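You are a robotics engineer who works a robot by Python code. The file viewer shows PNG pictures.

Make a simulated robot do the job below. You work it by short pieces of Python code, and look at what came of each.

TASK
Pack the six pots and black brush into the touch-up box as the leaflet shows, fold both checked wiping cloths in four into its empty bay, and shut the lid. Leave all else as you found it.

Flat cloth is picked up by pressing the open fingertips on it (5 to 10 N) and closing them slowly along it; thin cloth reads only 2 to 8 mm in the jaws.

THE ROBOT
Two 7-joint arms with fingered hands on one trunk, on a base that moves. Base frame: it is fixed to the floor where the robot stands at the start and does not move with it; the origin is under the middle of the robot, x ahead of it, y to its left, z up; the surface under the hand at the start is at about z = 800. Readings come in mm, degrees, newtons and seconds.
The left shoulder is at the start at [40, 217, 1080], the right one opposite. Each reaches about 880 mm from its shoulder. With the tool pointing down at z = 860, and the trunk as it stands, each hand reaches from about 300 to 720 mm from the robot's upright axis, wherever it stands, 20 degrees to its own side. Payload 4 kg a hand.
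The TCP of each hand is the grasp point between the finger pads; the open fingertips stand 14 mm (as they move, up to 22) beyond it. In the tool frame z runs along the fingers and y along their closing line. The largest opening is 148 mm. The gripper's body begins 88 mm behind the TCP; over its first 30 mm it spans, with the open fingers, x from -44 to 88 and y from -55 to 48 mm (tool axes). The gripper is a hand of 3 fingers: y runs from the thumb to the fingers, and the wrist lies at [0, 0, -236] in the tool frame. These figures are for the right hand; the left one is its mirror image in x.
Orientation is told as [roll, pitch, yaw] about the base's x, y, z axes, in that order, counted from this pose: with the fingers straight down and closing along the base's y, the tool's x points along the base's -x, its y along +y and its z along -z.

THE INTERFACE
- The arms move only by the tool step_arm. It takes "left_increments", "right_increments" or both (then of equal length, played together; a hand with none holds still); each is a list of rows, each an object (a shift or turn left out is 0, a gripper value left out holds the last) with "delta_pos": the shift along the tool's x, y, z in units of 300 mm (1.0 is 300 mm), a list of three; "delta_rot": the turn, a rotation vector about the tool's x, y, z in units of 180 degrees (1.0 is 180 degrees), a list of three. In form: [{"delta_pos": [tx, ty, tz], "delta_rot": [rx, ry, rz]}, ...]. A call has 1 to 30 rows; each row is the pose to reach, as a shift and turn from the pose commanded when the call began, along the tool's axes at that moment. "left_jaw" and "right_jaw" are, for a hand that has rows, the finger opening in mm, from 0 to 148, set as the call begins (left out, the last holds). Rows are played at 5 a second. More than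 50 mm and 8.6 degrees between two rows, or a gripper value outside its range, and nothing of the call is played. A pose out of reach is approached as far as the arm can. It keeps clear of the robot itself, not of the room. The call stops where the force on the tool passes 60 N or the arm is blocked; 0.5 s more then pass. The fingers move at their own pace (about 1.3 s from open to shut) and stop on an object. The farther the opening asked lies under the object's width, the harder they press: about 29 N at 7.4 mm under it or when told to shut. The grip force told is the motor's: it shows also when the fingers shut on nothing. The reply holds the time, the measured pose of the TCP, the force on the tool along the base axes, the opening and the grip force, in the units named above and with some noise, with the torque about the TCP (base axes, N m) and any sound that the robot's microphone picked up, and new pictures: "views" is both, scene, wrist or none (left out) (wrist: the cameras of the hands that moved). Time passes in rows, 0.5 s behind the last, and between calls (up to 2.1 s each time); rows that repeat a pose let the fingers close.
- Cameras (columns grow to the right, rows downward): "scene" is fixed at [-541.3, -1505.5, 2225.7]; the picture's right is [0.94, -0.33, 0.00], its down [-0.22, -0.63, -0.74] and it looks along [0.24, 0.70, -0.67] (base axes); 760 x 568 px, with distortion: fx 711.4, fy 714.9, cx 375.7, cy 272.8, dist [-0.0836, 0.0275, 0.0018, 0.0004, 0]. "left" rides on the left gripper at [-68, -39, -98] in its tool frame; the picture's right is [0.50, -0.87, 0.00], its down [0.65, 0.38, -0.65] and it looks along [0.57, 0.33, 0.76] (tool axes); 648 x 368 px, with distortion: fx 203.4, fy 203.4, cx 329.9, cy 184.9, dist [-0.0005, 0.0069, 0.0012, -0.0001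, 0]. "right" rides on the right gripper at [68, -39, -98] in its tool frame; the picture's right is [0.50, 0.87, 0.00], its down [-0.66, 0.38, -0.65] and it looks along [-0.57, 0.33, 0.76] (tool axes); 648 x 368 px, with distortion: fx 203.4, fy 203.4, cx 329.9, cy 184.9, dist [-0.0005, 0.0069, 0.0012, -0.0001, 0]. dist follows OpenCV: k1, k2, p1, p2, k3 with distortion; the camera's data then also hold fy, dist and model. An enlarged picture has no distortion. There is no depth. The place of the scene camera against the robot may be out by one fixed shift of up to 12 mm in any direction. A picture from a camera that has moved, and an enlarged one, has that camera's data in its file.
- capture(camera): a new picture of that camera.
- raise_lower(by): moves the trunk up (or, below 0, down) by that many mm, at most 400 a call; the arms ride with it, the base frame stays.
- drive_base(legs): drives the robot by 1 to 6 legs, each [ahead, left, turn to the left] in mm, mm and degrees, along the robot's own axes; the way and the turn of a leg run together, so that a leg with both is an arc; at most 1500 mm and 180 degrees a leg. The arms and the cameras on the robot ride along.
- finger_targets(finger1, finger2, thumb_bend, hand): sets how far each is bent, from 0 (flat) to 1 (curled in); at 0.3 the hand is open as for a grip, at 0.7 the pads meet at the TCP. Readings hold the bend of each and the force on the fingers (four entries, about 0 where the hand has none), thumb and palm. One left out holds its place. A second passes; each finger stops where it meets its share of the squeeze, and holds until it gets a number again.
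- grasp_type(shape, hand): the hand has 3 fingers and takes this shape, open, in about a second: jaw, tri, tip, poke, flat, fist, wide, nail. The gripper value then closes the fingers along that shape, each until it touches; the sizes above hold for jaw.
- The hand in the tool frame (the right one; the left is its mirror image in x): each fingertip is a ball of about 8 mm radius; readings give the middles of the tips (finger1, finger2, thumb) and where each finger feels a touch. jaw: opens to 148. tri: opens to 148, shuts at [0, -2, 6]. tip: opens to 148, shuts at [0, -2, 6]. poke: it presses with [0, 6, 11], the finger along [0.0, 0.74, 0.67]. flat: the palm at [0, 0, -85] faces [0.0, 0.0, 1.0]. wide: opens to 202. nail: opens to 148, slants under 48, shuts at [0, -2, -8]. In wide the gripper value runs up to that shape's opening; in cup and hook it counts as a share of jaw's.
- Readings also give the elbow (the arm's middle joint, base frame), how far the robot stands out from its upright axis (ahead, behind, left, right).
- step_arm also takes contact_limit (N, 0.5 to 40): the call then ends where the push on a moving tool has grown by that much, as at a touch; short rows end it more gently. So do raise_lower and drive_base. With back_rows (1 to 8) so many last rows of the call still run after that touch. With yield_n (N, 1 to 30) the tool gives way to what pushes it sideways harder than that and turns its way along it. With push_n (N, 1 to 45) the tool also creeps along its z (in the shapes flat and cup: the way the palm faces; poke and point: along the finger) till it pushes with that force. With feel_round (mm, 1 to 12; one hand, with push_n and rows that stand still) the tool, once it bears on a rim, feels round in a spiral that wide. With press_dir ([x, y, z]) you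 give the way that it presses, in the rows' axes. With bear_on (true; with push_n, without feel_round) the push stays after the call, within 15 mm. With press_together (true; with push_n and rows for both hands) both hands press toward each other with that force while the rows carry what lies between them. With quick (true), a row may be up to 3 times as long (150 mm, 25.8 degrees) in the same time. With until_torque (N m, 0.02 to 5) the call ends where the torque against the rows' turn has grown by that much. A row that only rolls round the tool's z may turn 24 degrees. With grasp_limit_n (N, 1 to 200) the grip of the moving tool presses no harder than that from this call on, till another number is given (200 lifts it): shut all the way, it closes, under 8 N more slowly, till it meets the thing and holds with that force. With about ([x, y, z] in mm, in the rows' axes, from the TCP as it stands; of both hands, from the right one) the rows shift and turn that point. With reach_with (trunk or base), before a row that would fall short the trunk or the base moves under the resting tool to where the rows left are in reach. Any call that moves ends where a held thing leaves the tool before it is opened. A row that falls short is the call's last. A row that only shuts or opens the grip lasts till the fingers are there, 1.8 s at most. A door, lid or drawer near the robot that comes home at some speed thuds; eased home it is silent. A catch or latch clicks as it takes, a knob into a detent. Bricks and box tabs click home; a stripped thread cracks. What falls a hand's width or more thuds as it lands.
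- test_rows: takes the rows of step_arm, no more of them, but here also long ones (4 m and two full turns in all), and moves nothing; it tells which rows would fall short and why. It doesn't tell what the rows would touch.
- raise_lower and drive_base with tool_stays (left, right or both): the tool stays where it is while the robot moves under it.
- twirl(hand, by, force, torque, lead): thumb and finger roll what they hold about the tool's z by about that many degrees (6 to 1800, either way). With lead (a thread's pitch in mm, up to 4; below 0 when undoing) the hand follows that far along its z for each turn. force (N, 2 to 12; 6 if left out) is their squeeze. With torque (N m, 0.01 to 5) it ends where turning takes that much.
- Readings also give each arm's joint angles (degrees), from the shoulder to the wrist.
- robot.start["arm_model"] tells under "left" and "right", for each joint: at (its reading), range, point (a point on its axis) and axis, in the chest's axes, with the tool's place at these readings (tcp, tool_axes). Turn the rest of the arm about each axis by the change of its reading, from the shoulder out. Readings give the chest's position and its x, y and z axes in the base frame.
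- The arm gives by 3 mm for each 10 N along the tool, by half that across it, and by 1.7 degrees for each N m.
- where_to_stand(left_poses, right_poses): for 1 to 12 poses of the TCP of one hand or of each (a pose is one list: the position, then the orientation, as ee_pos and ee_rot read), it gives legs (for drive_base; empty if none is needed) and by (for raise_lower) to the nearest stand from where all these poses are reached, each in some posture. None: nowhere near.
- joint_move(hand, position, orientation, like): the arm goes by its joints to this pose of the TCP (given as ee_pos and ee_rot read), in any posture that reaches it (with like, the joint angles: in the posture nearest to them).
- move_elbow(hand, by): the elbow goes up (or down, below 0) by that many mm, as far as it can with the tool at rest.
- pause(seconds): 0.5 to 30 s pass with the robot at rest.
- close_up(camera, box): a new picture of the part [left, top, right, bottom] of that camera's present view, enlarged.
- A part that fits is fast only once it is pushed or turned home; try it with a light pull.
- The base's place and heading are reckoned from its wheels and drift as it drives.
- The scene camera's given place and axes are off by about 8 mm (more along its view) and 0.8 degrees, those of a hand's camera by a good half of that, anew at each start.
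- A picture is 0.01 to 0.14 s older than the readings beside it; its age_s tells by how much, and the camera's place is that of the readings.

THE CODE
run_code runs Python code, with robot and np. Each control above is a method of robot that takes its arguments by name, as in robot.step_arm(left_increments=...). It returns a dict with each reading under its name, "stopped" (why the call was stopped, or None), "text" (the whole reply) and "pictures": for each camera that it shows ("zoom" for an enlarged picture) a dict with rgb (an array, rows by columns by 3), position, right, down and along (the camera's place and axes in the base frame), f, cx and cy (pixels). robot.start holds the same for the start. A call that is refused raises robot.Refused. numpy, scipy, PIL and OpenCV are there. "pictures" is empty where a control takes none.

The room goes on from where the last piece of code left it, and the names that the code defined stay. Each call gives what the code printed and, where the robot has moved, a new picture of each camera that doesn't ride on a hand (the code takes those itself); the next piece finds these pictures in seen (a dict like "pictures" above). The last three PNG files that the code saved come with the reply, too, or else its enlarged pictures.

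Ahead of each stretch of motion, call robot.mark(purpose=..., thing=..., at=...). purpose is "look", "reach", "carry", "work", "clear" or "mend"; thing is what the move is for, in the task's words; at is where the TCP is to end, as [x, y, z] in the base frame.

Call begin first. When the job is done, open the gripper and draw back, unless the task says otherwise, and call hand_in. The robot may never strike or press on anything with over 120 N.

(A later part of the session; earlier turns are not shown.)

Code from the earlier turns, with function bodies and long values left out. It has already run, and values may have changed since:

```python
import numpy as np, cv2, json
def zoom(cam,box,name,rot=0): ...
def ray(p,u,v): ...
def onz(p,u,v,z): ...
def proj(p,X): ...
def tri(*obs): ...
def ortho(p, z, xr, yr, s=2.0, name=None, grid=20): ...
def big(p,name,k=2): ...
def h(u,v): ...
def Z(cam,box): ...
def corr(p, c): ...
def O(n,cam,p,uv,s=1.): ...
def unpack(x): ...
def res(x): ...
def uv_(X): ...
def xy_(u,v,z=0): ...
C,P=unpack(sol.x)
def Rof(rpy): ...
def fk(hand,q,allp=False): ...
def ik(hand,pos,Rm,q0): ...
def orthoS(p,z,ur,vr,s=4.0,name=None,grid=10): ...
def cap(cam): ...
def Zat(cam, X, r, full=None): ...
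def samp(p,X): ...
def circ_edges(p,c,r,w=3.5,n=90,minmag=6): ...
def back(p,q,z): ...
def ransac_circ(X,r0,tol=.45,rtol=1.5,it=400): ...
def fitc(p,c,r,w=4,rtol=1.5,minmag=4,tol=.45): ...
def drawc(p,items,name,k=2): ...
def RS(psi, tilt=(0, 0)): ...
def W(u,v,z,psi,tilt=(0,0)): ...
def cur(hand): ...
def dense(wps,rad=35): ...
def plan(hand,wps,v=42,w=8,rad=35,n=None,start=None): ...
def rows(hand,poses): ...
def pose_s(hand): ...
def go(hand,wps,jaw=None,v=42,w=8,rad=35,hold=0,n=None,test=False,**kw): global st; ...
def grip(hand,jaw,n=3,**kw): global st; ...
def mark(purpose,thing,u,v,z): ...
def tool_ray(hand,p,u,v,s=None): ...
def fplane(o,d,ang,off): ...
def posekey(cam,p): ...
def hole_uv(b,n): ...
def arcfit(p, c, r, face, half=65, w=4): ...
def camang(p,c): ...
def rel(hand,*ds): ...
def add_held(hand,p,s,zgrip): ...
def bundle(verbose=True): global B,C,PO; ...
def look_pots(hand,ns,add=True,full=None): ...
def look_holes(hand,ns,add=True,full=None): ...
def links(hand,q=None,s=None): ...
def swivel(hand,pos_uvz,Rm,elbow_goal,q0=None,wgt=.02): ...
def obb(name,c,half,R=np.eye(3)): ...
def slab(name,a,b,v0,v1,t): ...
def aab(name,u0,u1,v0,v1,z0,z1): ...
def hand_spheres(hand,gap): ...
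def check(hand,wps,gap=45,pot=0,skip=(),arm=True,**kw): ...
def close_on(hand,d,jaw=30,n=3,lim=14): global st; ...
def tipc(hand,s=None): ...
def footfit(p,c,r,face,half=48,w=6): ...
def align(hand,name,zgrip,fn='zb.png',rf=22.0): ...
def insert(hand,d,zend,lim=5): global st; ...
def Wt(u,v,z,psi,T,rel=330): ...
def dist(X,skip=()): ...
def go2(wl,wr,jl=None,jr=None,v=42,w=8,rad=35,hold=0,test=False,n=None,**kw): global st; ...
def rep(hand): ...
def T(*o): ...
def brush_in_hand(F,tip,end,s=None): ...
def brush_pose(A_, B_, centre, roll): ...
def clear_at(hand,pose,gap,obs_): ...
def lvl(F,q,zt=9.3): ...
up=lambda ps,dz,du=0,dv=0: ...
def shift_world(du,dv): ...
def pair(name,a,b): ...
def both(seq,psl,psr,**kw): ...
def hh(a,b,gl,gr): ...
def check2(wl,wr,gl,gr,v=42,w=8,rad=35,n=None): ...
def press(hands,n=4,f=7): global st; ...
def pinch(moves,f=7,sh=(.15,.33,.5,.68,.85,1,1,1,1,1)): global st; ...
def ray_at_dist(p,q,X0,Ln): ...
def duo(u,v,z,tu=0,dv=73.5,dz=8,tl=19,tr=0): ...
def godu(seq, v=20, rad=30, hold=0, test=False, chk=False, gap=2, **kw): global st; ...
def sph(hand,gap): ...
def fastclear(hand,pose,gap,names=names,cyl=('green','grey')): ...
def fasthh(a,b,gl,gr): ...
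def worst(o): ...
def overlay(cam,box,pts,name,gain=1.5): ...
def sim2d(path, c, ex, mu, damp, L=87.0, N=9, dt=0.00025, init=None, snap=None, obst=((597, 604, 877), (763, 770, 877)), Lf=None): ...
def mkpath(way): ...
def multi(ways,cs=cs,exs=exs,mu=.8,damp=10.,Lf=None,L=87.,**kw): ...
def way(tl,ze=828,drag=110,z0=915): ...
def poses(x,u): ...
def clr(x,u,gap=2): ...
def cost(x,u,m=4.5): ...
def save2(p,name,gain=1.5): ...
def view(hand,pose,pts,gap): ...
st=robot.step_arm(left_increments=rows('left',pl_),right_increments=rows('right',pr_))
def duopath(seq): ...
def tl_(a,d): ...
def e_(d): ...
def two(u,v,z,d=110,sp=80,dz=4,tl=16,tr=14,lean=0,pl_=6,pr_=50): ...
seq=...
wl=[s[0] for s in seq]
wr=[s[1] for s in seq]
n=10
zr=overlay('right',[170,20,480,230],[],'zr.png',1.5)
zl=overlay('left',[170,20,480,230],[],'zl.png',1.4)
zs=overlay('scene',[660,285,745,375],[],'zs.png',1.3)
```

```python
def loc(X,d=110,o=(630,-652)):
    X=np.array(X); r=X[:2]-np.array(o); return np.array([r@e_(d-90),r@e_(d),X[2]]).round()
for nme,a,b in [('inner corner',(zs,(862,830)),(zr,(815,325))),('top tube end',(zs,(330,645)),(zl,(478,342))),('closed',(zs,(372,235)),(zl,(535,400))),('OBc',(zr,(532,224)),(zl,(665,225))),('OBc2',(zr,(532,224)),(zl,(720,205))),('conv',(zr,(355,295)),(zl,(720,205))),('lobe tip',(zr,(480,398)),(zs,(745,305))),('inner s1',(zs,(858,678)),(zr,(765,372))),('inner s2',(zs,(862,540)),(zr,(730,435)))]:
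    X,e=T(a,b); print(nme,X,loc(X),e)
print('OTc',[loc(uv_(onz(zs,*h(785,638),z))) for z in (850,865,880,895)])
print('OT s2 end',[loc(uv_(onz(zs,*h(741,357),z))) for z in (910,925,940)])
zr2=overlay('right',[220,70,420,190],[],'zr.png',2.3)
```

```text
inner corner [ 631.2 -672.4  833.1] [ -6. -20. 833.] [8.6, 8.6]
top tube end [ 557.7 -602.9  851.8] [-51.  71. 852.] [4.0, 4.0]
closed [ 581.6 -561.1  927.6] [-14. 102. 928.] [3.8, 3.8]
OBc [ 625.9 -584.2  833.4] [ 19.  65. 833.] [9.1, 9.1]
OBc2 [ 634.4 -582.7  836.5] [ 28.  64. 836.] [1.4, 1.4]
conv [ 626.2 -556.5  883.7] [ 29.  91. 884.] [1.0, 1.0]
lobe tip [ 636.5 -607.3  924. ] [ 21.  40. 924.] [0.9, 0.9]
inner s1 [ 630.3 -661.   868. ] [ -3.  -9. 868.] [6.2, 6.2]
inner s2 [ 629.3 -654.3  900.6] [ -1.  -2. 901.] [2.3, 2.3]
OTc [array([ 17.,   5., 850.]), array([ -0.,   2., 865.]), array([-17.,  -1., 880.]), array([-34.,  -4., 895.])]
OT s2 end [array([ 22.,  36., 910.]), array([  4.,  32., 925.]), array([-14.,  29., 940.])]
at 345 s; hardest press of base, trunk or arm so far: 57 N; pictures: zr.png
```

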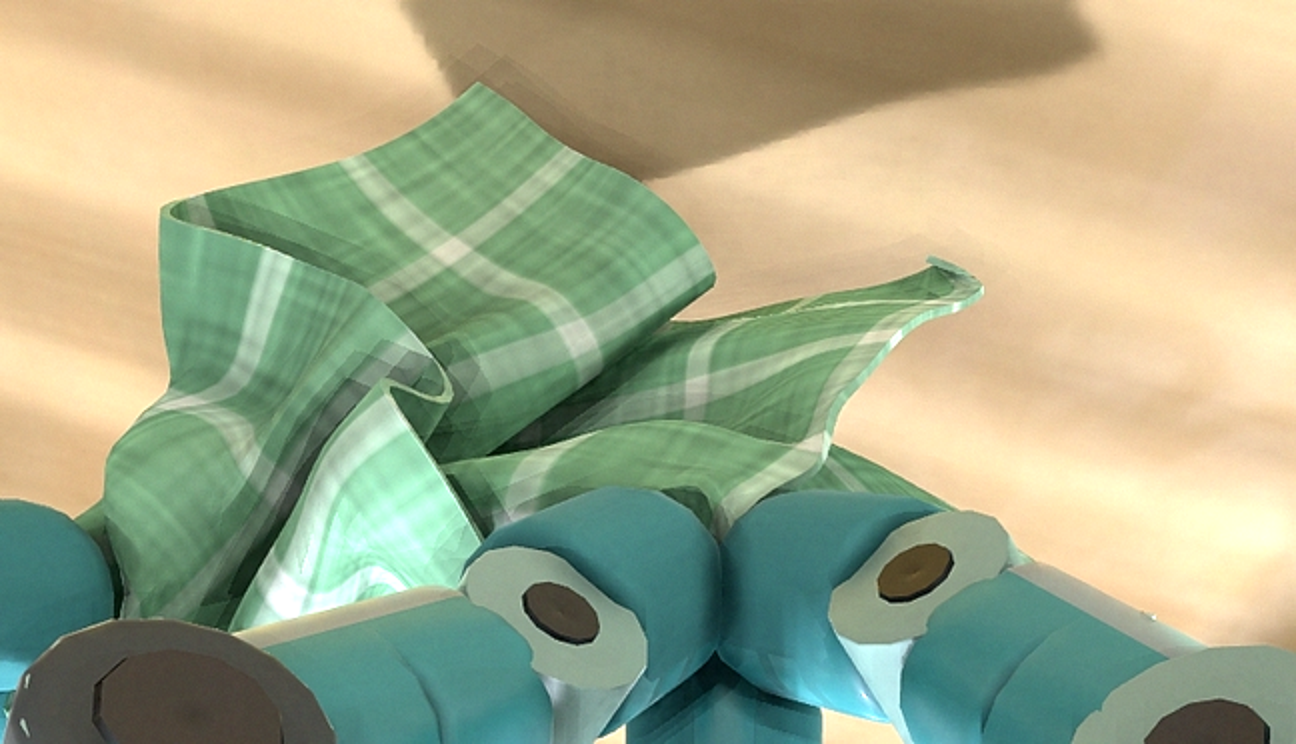

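```python
seqL=[two(565,-676,950,lean=18),two(522,-691,936,lean=34),two(530,-688,910,lean=35),two(570,-674,880,lean=33),two(605,-661,850,lean=30,tr=8),two(628,-653,827,lean=28,tr=5,dz=8,tl=20)]
wl=[s[0] for s in seqL]; wr=[s[1] for s in seqL]
n=20; print([round(fasthh(a,b,1,1)) for a,b in zip(plan('left',wl,n=n),plan('right',wr,n=n))]); go2(wl,wr,n=n,test=True)
print(worst(fastclear('right',wr[-1],1,['shelf','backwall'],())),worst(fastclear('left',wl[-1],30,['shelf','backwall','rightw'],())))
for psr in (160,130,110):
    print(psr,[round(fasthh(W(545,-680,818,ps),W(628,-653,827,psr,tl_(28,15)),32,1)) for ps in (50,72,95,170,192,215)])
# poses in the bay: left in front, right behind
for psl,psr in ((150,210),(150,90),(30,90),(150,140),(170,140),(50,140),(170,110),(60,120),(180,120)):
    out=[]
    for sp,t in ((89,8),(89,14)):
        a=W(686-sp/2,-346,874,psl,(-t,0)); b=W(686+sp/2,-346,874,psr,(t/2,0))
        out.append((round(fasthh(a,b,24,24)),worst(fastclear('left',a,24,['front','rightw'],())),worst(fastclear('right',b,24,['back','rightw','lid','backwall'],()))))
    print(psl,psr,out)
```

```text
[31, 31, 31, 31, 31, 31, 31, 31, 31, 31, 32, 33, 33, 33, 33, 31, 27, 27, 27, 27]
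20 every row is in reach
left fingertips at the last pose, as now bent (base frame): [[658.0, -494.0, 831.0], [668.0, -506.0, 837.0], [673.0, -496.0, 827.0]]
right fingertips at the last pose, as now bent (base frame): [[707.0, -575.0, 818.0], [697.0, -571.0, 825.0], [705.0, -560.0, 818.0]]
('shelf', 11.4) ('shelf', 10.7)
160 [-18, 3, 1, 22, 21, 1]
130 [-14, -4, 16, 34, 28, 16]
110 [-14, 2, 14, 36, 18, 14]
150 210 [(14, ('front', -8.0), ('lid', -10.5)), (32, ('front', -10.5), ('lid', -10.5))]
150 90 [(14, ('front', -8.0), ('lid', -10.5)), (32, ('front', -10.5), ('lid', -10.5))]
30 90 [(-42, ('front', -8.0), ('lid', -10.5)), (-23, ('front', -10.5), ('lid', -10.5))]
150 140 [(14, ('front', -8.0), ('lid', -11.9)), (22, ('front', -10.5), ('lid', -5.8))]
170 140 [(14, ('front', -7.7), ('lid', -11.9)), (20, ('front', -10.5), ('lid', -5.8))]
50 140 [(-26, ('front', -7.7), ('lid', -11.9)), (-11, ('front', -10.5), ('lid', -5.8))]
170 110 [(14, ('front', -7.7), ('lid', -9.5)), (32, ('front', -10.5), ('lid', -10.5))]
60 120 [(-13, ('front', -7.0), ('lid', -20.6)), (1, ('front', -9.7), ('lid', -15.5))]
180 120 [(14, ('front', -7.0), ('lid', -20.6)), (26, ('front', -9.7), ('lid', -15.5))]
at 345 s; hardest press of base, trunk or arm so far: 57 N; pictures: scene
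```

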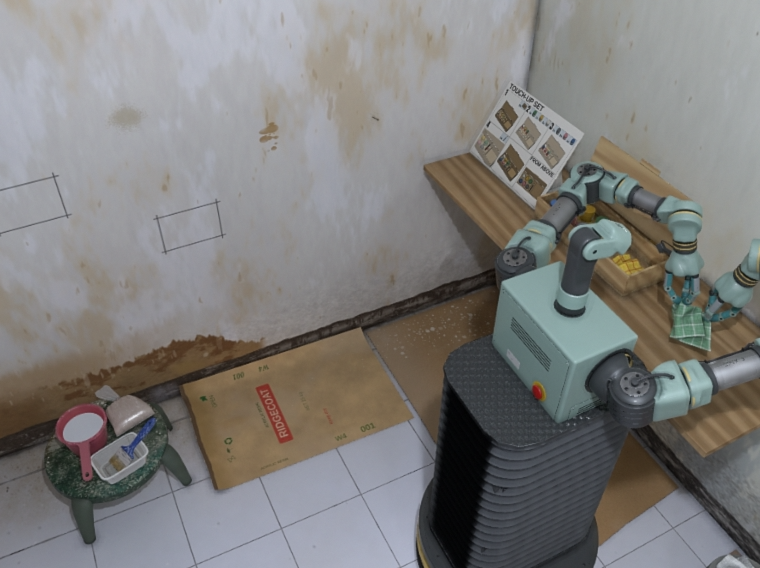

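```python
rep('left'); rep('right')
for psl,psr in ((60,60),(75,55),(85,50),(70,45)):
    out=[]
    for (u,z,lean,g) in ((640,870,0,24),(640,878,-8,24),(738,935,-22,1)):
        a=W(u,-260,z,psl,(lean,12)); b=W(u,-349,z,psr,(lean,-3))
        out.append((round(fasthh(a,b,g,g)),worst(fastclear('left',a,g,['front','back','lid','divider','brush'],('green','grey'))),worst(fastclear('right',b,g,['front','back','rightw','lid','backwall'],()))))
    print(psl,psr,out)
seqL=[two(580,-660,950,d=95,lean=18),two(534,-671,936,d=82,lean=34),two(542,-673,910,d=80,lean=35),two(582,-680,880,d=80,lean=33),two(617,-686,850,d=80,lean=30,tr=8),two(640,-690,827,d=80,lean=28,tr=5,dz=8,tl=20)]
wl=[s[0] for s in seqL]; wr=[s[1] for s in seqL]
n=20; print([round(fasthh(a,b,1,1)) for a,b in zip(plan('left',wl,n=n),plan('right',wr,n=n))]); go2(wl,wr,n=n,test=True)
print(worst(fastclear('right',wr[-1],1,['shelf','backwall'],())),worst(fastclear('left',wl[-1],30,['shelf','backwall','rightw'],())))
print([round(fasthh(W(553,-672,818,ps),wr[-1],32,1)) for ps in (150,162,170,185)])
```

```text
left t 343.9 uvz,psi,tilt [ 602.1 -577.   954.5] 115.8 [-5.4 14.9] F [-0.   0.6 -0.1] gap 0.1 grip 7.8 ff [0.1, 0.0, 0.1, 0.0, 0.0, 0.0] q [ 103.   29.  -88.  105. -107.   94.   75.] elbow [ 492. -242. 1149.] stopped None
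right t 343.9 uvz,psi,tilt [ 630.  -652.   949.4] 159.6 [  5.  -12.9] F [-0.4 -0.2 -0.1] gap 0.1 grip 7.5 ff [0.0, 0.0, 0.0, 0.0, 0.1, 0.0] q [105.  21. -95.  86. -96.  99. -37.] elbow [ 503. -934. 1165.] stopped None
60 60 [(20, ('front', -2.7), ('front', -7.4)), (20, ('front', -0.3), ('front', -4.3)), (19, ('lid', 30.2), ('lid', 32.1))]
75 55 [(18, ('front', 1.3), ('front', -7.4)), (18, ('front', 4.1), ('front', -4.4)), (19, ('lid', 31.2), ('lid', 32.7))]
85 50 [(15, ('front', 5.6), ('front', -7.2)), (14, ('front', 6.9), ('front', -4.4)), (16, ('lid', 29.6), ('lid', 33.0))]
70 45 [(20, ('front', -0.3), ('front', -7.0)), (20, ('front', 2.6), ('front', -5.0)), (19, ('lid', 31.7), ('lid', 33.3))]
[31, 30, 30, 30, 30, 30, 30, 30, 31, 31, 33, 38, 38, 37, 37, 33, 28, 26, 27, 27]
20 every row is in reach
left fingertips at the last pose, as now bent (base frame): [[717.0, -514.0, 831.0], [720.0, -530.0, 837.0], [729.0, -524.0, 828.0]]
right fingertips at the last pose, as now bent (base frame): [[720.0, -609.0, 818.0], [713.0, -601.0, 825.0], [725.0, -595.0, 818.0]]
('shelf', 11.4) ('shelf', 10.7)
[23, 22, 15, 1]
at 345 s; hardest press of base, trunk or arm so far: 57 N; pictures: scene
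```

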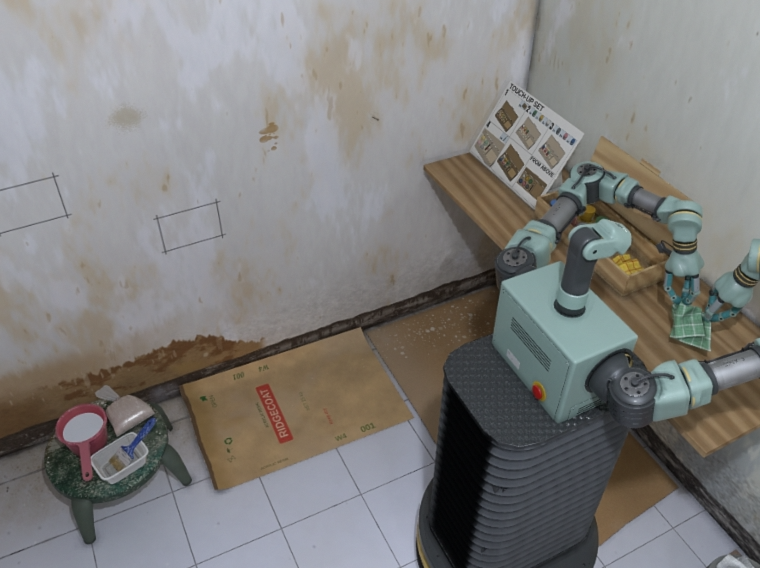

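```python
mark('mend','green checked cloth: lay it down to take its inner corners',640,-690,827)
go2(wl,wr,n=20)
pr=corr(cap('right'),C['right']); pl=corr(cap('left'),C['left']); big(pr,'r.png'); big(pl,'l.png'); zs=overlay('scene',[650,315,745,400],[],'zs.png',1.3)
```

```text
left t 349.4 uvz,psi,tilt [ 653.3 -610.   835.8] 86.0 [29. 14.] F [-0.9 -0.8  0.2] gap 0.1 grip 7.7 ff [0.0, 0.0, 0.1, 0.0, 0.0, 0.1] q [  90.    2. -104.   38.  -90.  122.  -11.] elbow [ 533. -409. 1067.] stopped None
right t 349.4 uvz,psi,tilt [ 639.5 -689.6  825.6] 130.1 [25.5 -9.2] F [ 0.4  0.2 -0.2] gap 0.1 grip 7.3 ff [0.0, 0.0, 0.0, 0.1, 0.1, 0.0] q [  93.   13. -106.   58.  -91.  112.  -36.] elbow [ 528. -886. 1086.] stopped None
at 349 s; hardest press of base, trunk or arm so far: 57 N; pictures: scene, r.png, l.png, zs.png
```

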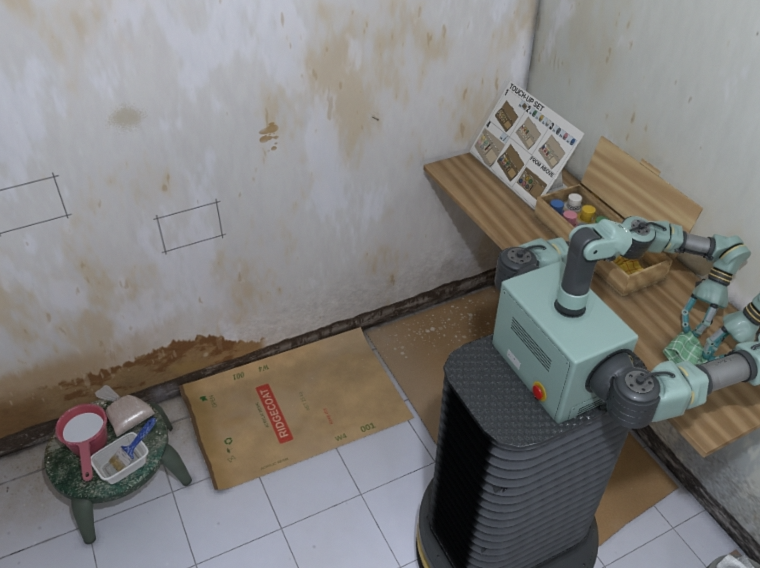

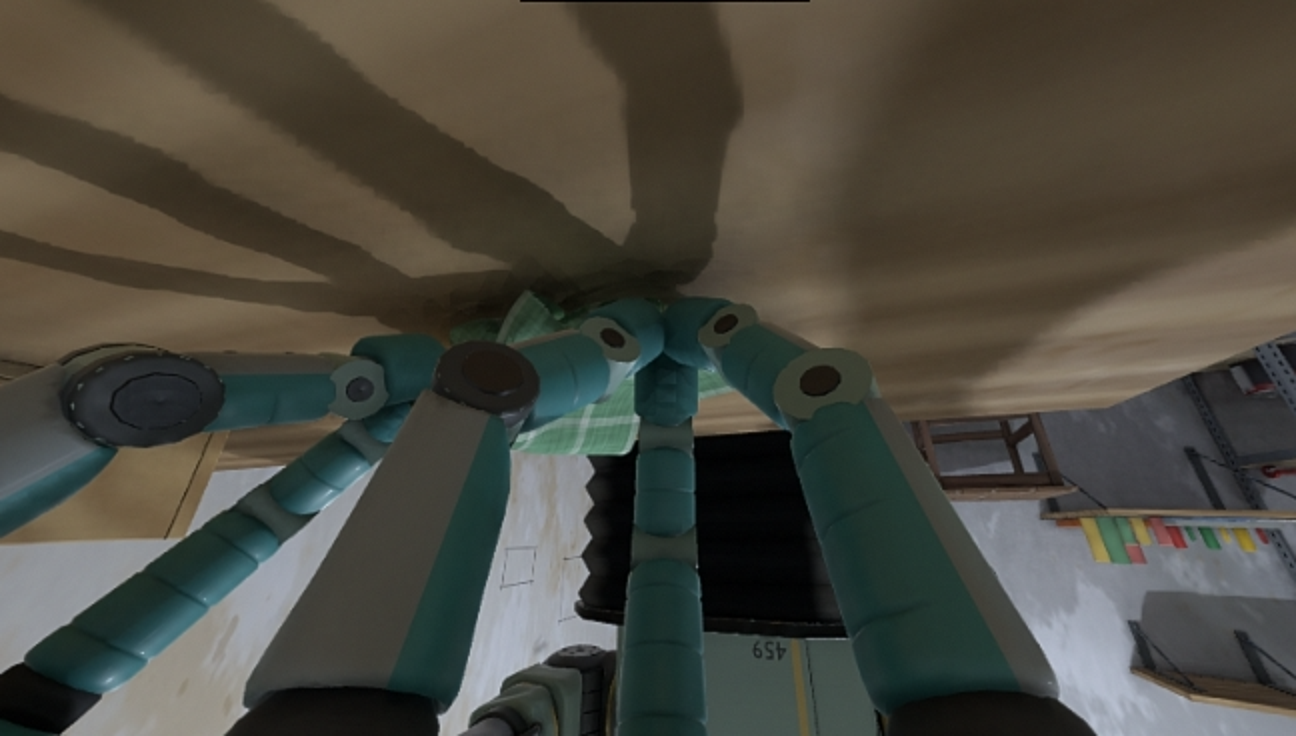

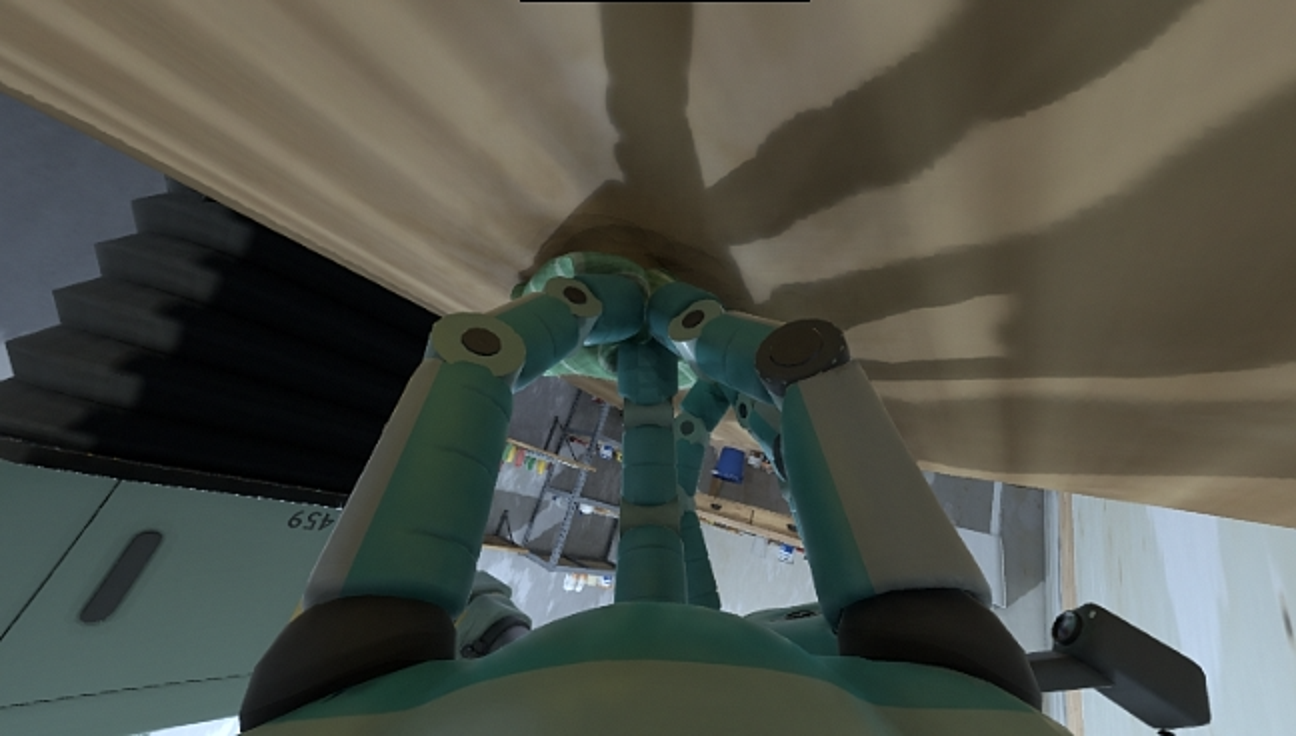

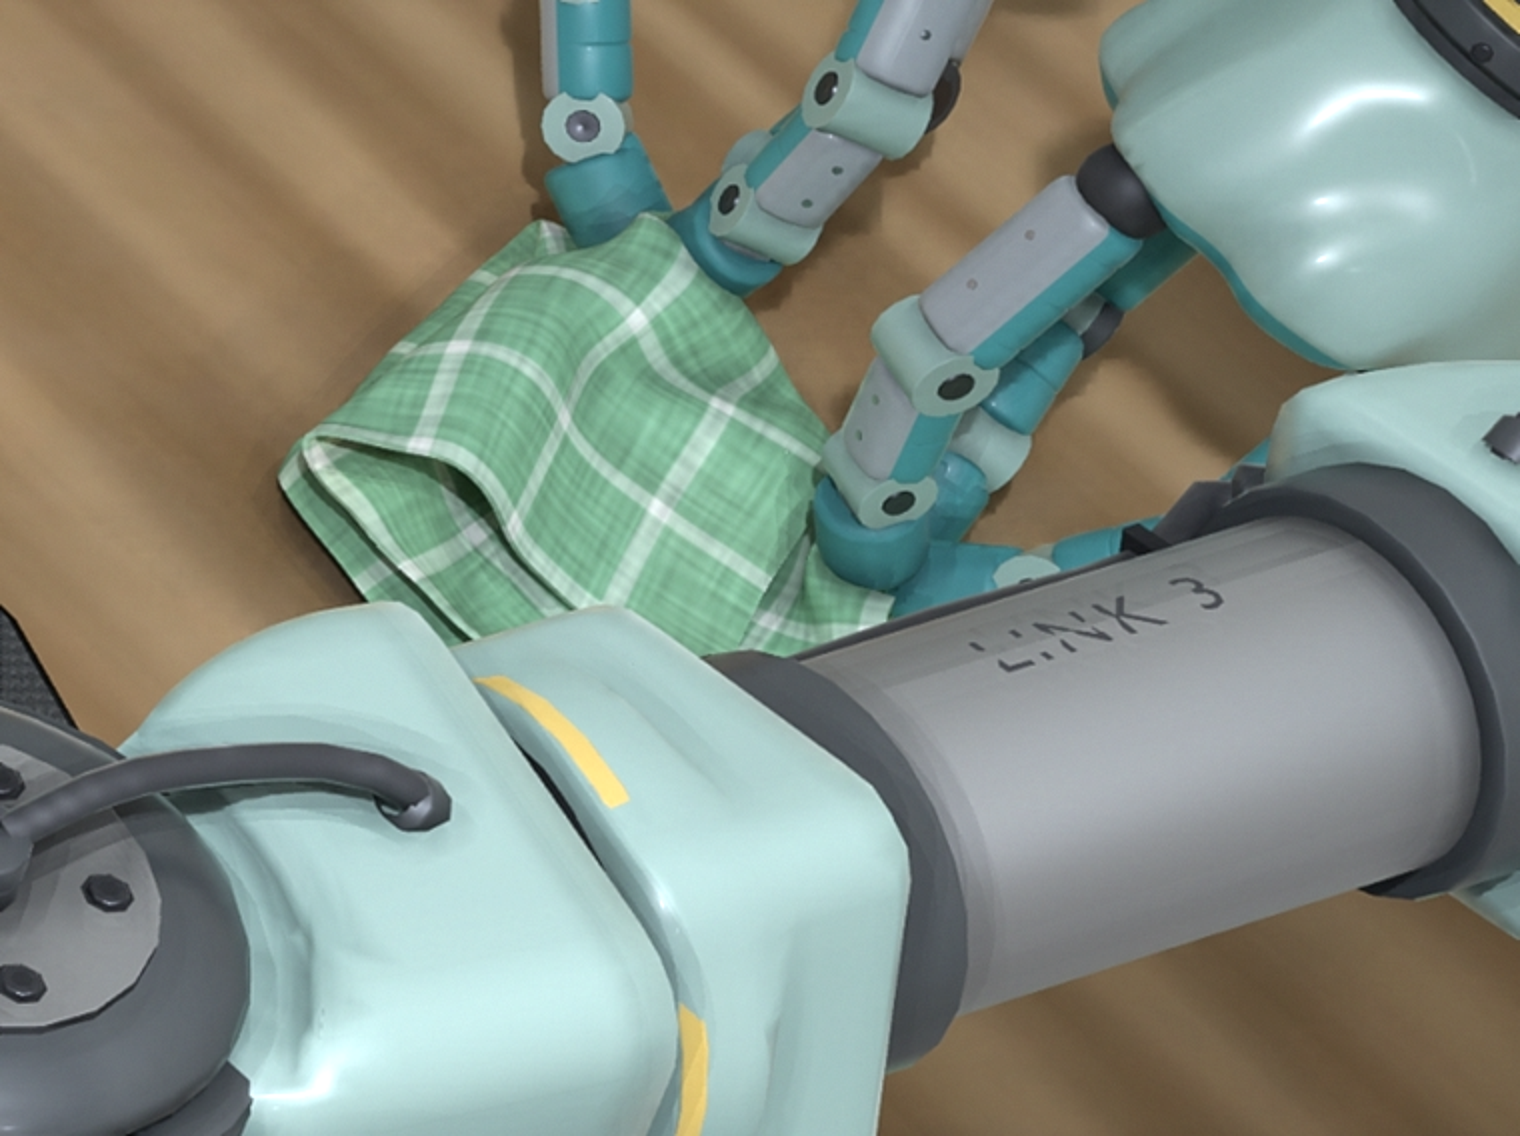

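```python
p0=uv_(cur('left')[0])
w0=[W(655,-607,838,86,(29,14))]
wl=[W(662,-596,885,95,(18,14)),W(600,-615,915,130,(0,10)),W(540,-660,880,162,(-4,3))]
R_=cur('right'); print(round(fasthh(w0[0],R_,32,1)),[round(fasthh(a,R_,32,1)) for a in plan('left',wl,start=w0[0])]); go('left',wl,test=True)
mark('mend','green checked cloth: take its stacked inner corners',550,-675,820)
go('left',w0,jaw=32,n=1,hold=2)
go('left',wl,v=36)
pl=corr(cap('left'),C['left']); big(pl,'l.png'); orthoS(pl,805,(490,690),(-760,-560),s=4.5,name='oL.png'); zs=overlay('scene',[650,315,745,400],[],'zs.png',1.3)
```

```text
23 [21, 22, 25, 25, 27, 28, 27, 26, 26, 24, 27, 31, 34]
13 every row is in reach
left fingertips at the last pose, as now bent (base frame): [[611.0, -590.0, 874.0], [627.0, -593.0, 877.0], [623.0, -580.0, 874.0]]
left t 350.3 uvz,psi,tilt [ 655.4 -607.6  837.2] 86.0 [27.8 13.5] F [ 0.1  0.2 -0.5] gap 30.8 grip 0.1 ff [0.0, 0.0, 0.1, 0.0, 0.0, 0.1] q [  90.    4. -104.   41.  -90.  119.   -8.] elbow [ 531. -403. 1070.] stopped None
left t 353.3 uvz,psi,tilt [ 540.2 -659.1  880.1] 161.6 [-4.3  3. ] F [-0.  -0.2 -0.6] gap 32.4 grip 0.0 ff [0.0, 0.0, 0.0, 0.0, 0.0, 0.0] q [  99.   10.  -93.  107. -117.  100.  138.] elbow [ 529. -363. 1126.] stopped None
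at 353 s; hardest press of base, trunk or arm so far: 57 N; pictures: scene, l.png, oL.png, zs.png
```

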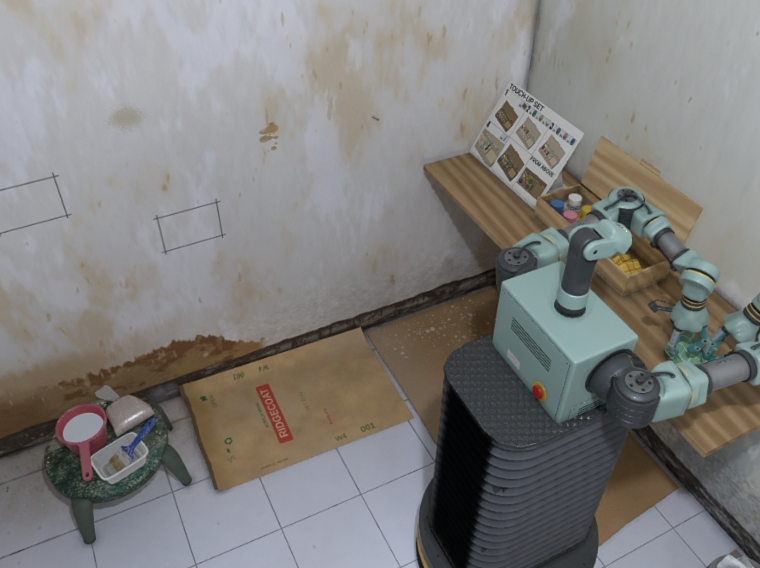

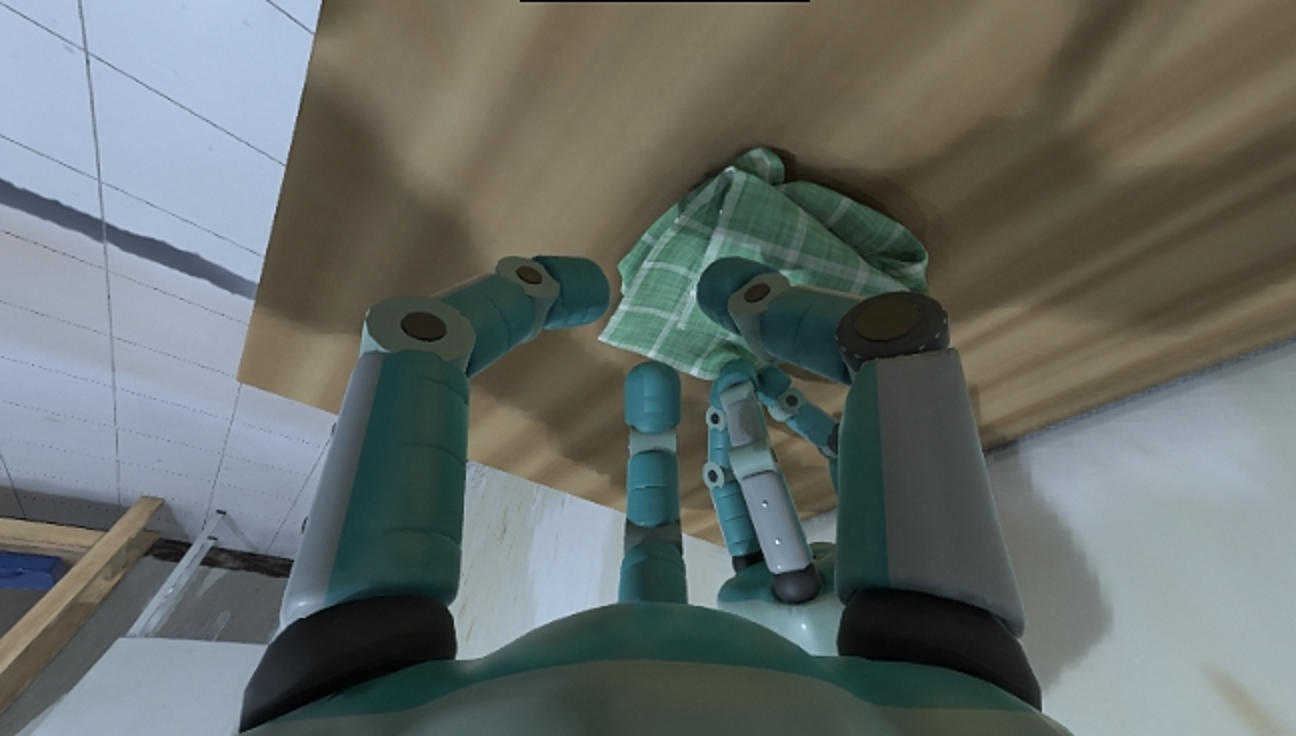

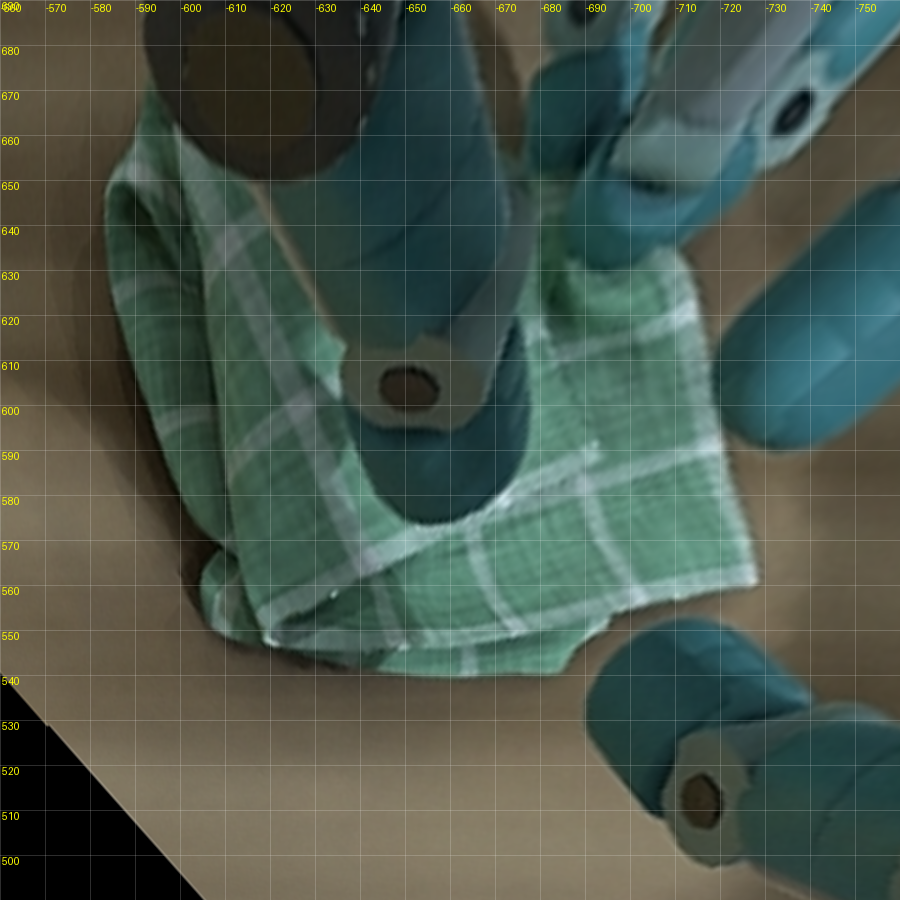

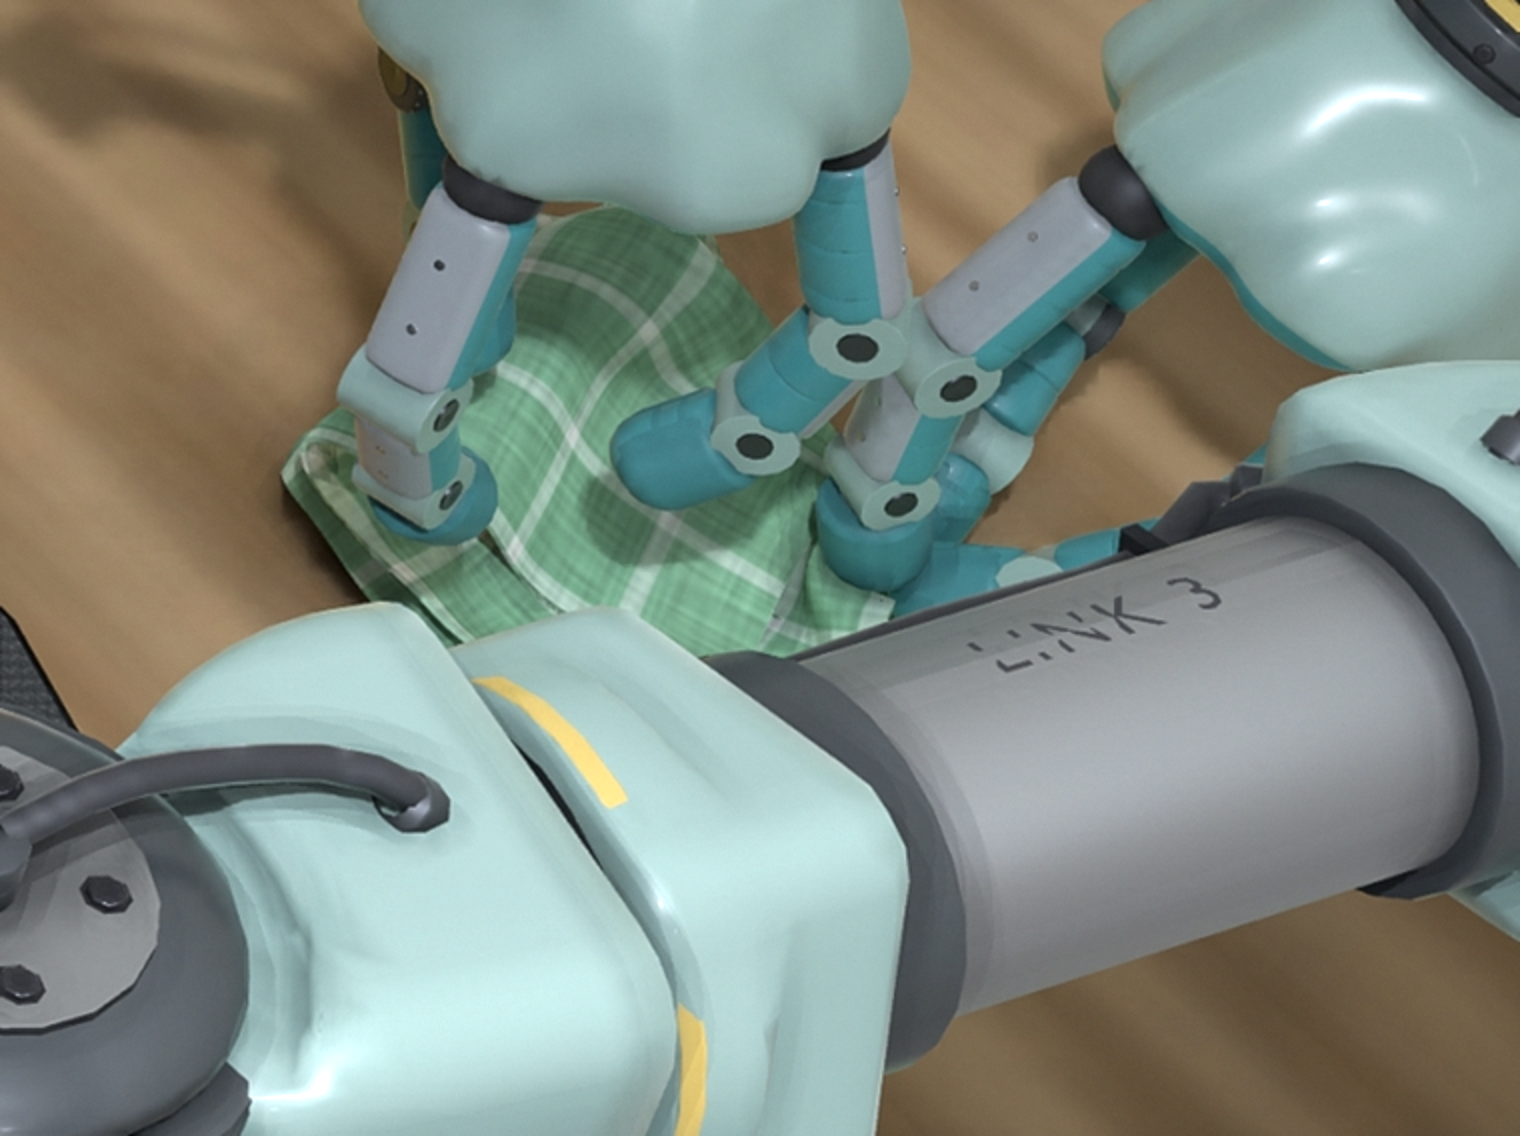

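```python
zl=overlay('left',[280,95,400,200],[],'zl.png',1.6)
zl2=overlay('left',[340,60,480,160],[],'zl2.png',1.6)
zr=overlay('right',[280,150,400,240],[],'zr.png',2.2)
```

```text
at 353 s; hardest press of base, trunk or arm so far: 57 N; pictures: zl.png, zl2.png, zr.png
```

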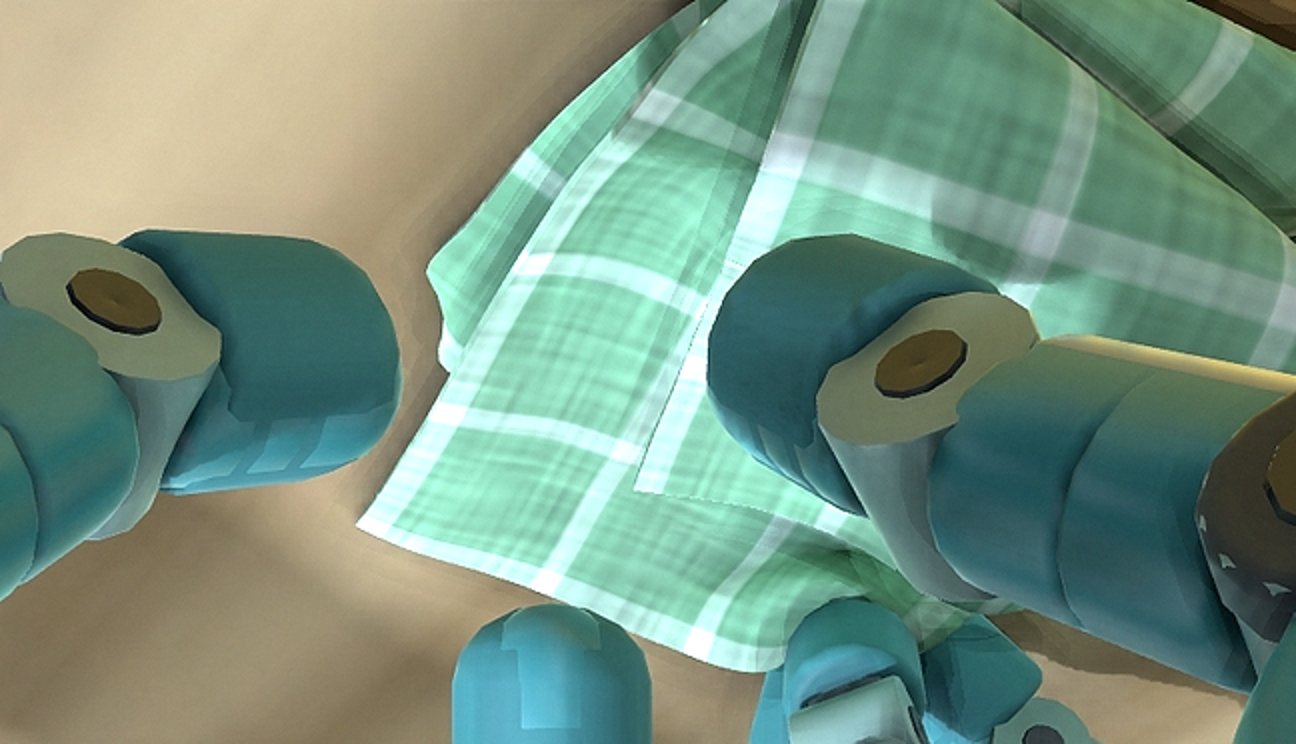

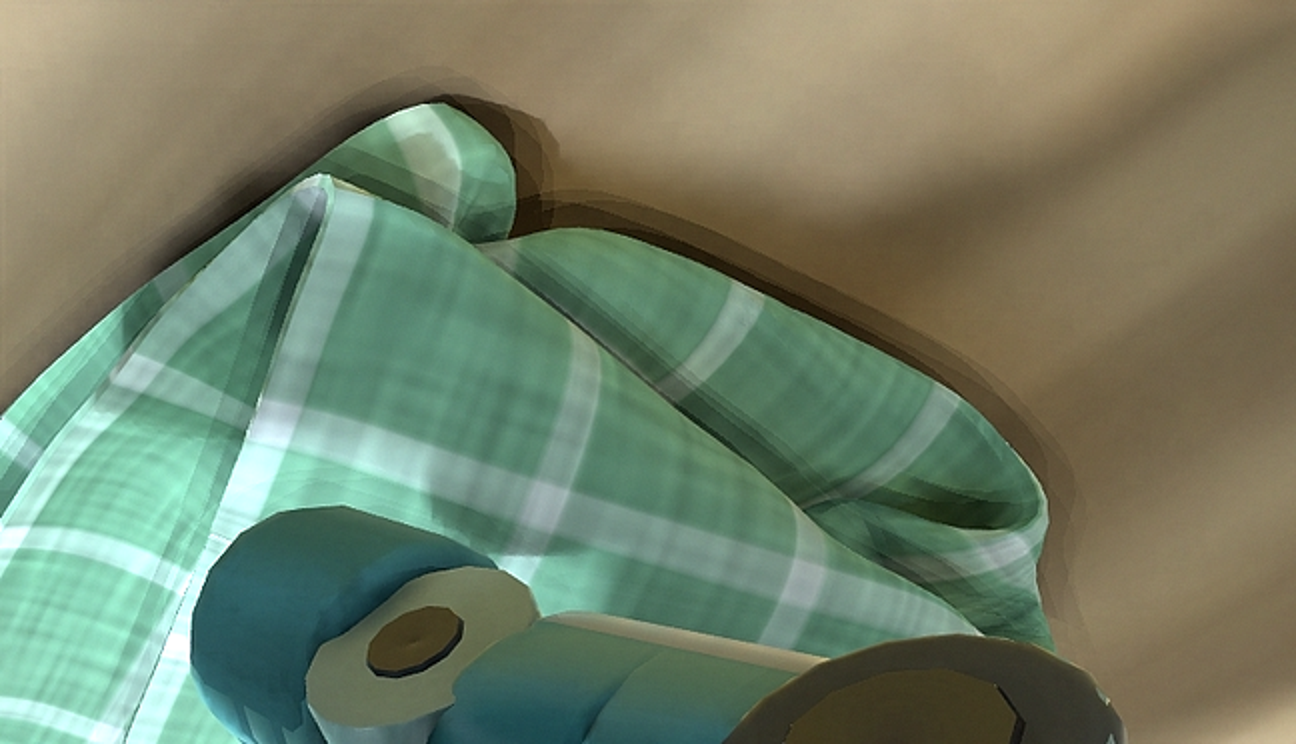

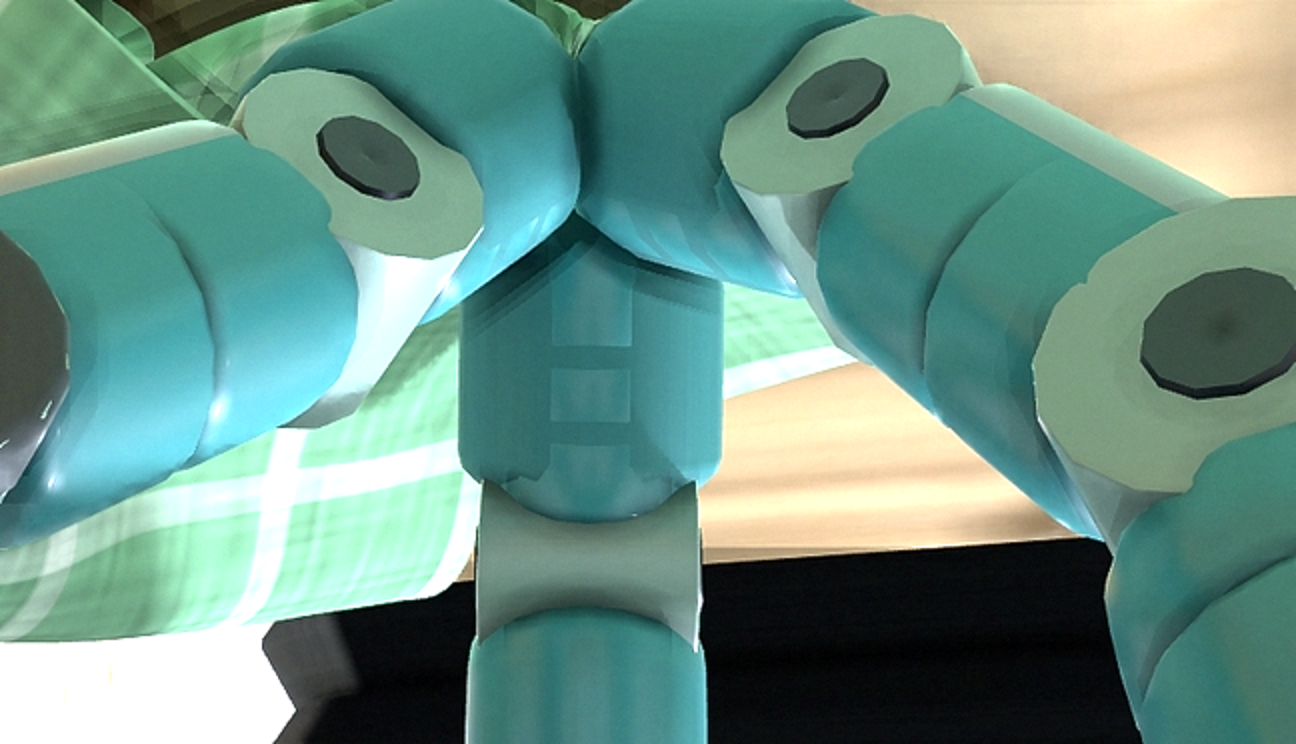

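```python
for R_ in (cur('right'),W(642,-690,827,130,(33,-8)),W(642,-690,828,120,(33,-8)),W(644,-690,828,115,(35,-8))):
    print([round(fasthh(W(u,v,z,167),R_,g,1)) for u,v,z,g in ((560,-697,850,34),(564,-699,818,34),(572,-697,817,1))],worst(fastclear('right',R_,1,['shelf','backwall'],())))
go('left',[W(562,-698,845,167),W(564,-699,821,167)],test=True)
for nme,q in [('A',(358,525)),('IBbend',(428,268)),('IBs1',(447,368)),('OT',(634,490)),('ITs1',(443,412))]: print(nme,[uv_(onz(zl,*h(*q),z)).round(1) for z in (803,808,815)])
```

```text
[31, 16, 9] ('shelf', 9.7)
[35, 21, 14] ('shelf', 11.0)
[40, 25, 18] ('shelf', 11.5)
[41, 29, 24] ('shelf', 11.2)
4 every row is in reach
left fingertips at the last pose, as now bent (base frame): [[627.0, -631.0, 816.0], [669.0, -635.0, 816.0], [651.0, -597.0, 816.0]]
A [array([ 561.9, -729.2,  803. ]), array([ 559.6, -725.4,  808. ]), array([ 556.3, -719.9,  815. ])]
IBbend [array([ 541.9, -685.2,  803. ]), array([ 540.2, -682.6,  808. ]), array([ 537.8, -678.9,  815. ])]
IBs1 [array([ 554. , -696.4,  803. ]), array([ 551.9, -693.5,  808. ]), array([ 549. , -689.4,  815. ])]
OT [array([ 590.3, -695.6,  803. ]), array([ 587.1, -692.7,  808. ]), array([ 582.7, -688.6,  815. ])]
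ITs1 [array([ 558.4, -703. ,  803. ]), array([ 556.2, -699.8,  808. ]), array([ 553.1, -695.5,  815. ])]
at 353 s; hardest press of base, trunk or arm so far: 57 N; pictures: scene
```

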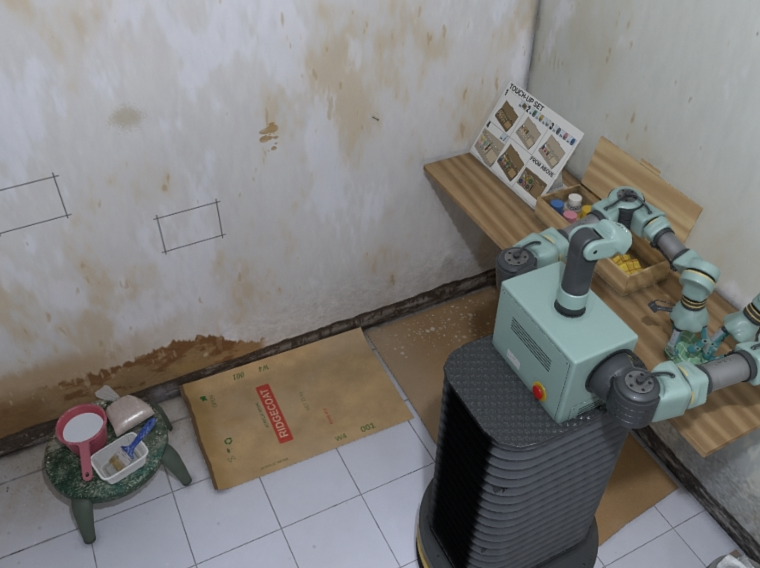

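```python
zl_prev=zl
go('left',[W(558,-695,868,167),W(561,-698,843,167)],jaw=33,v=26,rad=15)
pl=corr(cap('left'),C['left']); big(pl,'l.png'); zl=overlay('left',[260,90,420,210],[],'zl.png',1.6); orthoS(pl,808,(510,630),(-750,-630),s=7,name='oL.png')
p,R=cur('left'); print([uv_(p+R@t).round(1) for t in np.array(st['left_fingertips'])])
```

```text
left t 354.6 uvz,psi,tilt [ 560.9 -697.6  843.8] 167.1 [ 0.1 -0.1] F [-0.2 -0.7 -1.5] gap 33.0 grip 0.1 ff [0.0, 0.1, 0.0, 0.0, 0.0, 0.1] q [  95.    2.  -96.   92. -116.  100.  136.] elbow [ 530. -413. 1105.] stopped None
[array([ 538.4, -705.1,  837.9]), array([ 578.4, -714.2,  838.4]), array([ 566.1, -674.2,  837.8])]
at 355 s; hardest press of base, trunk or arm so far: 57 N; pictures: scene, l.png, zl.png, oL.png
```

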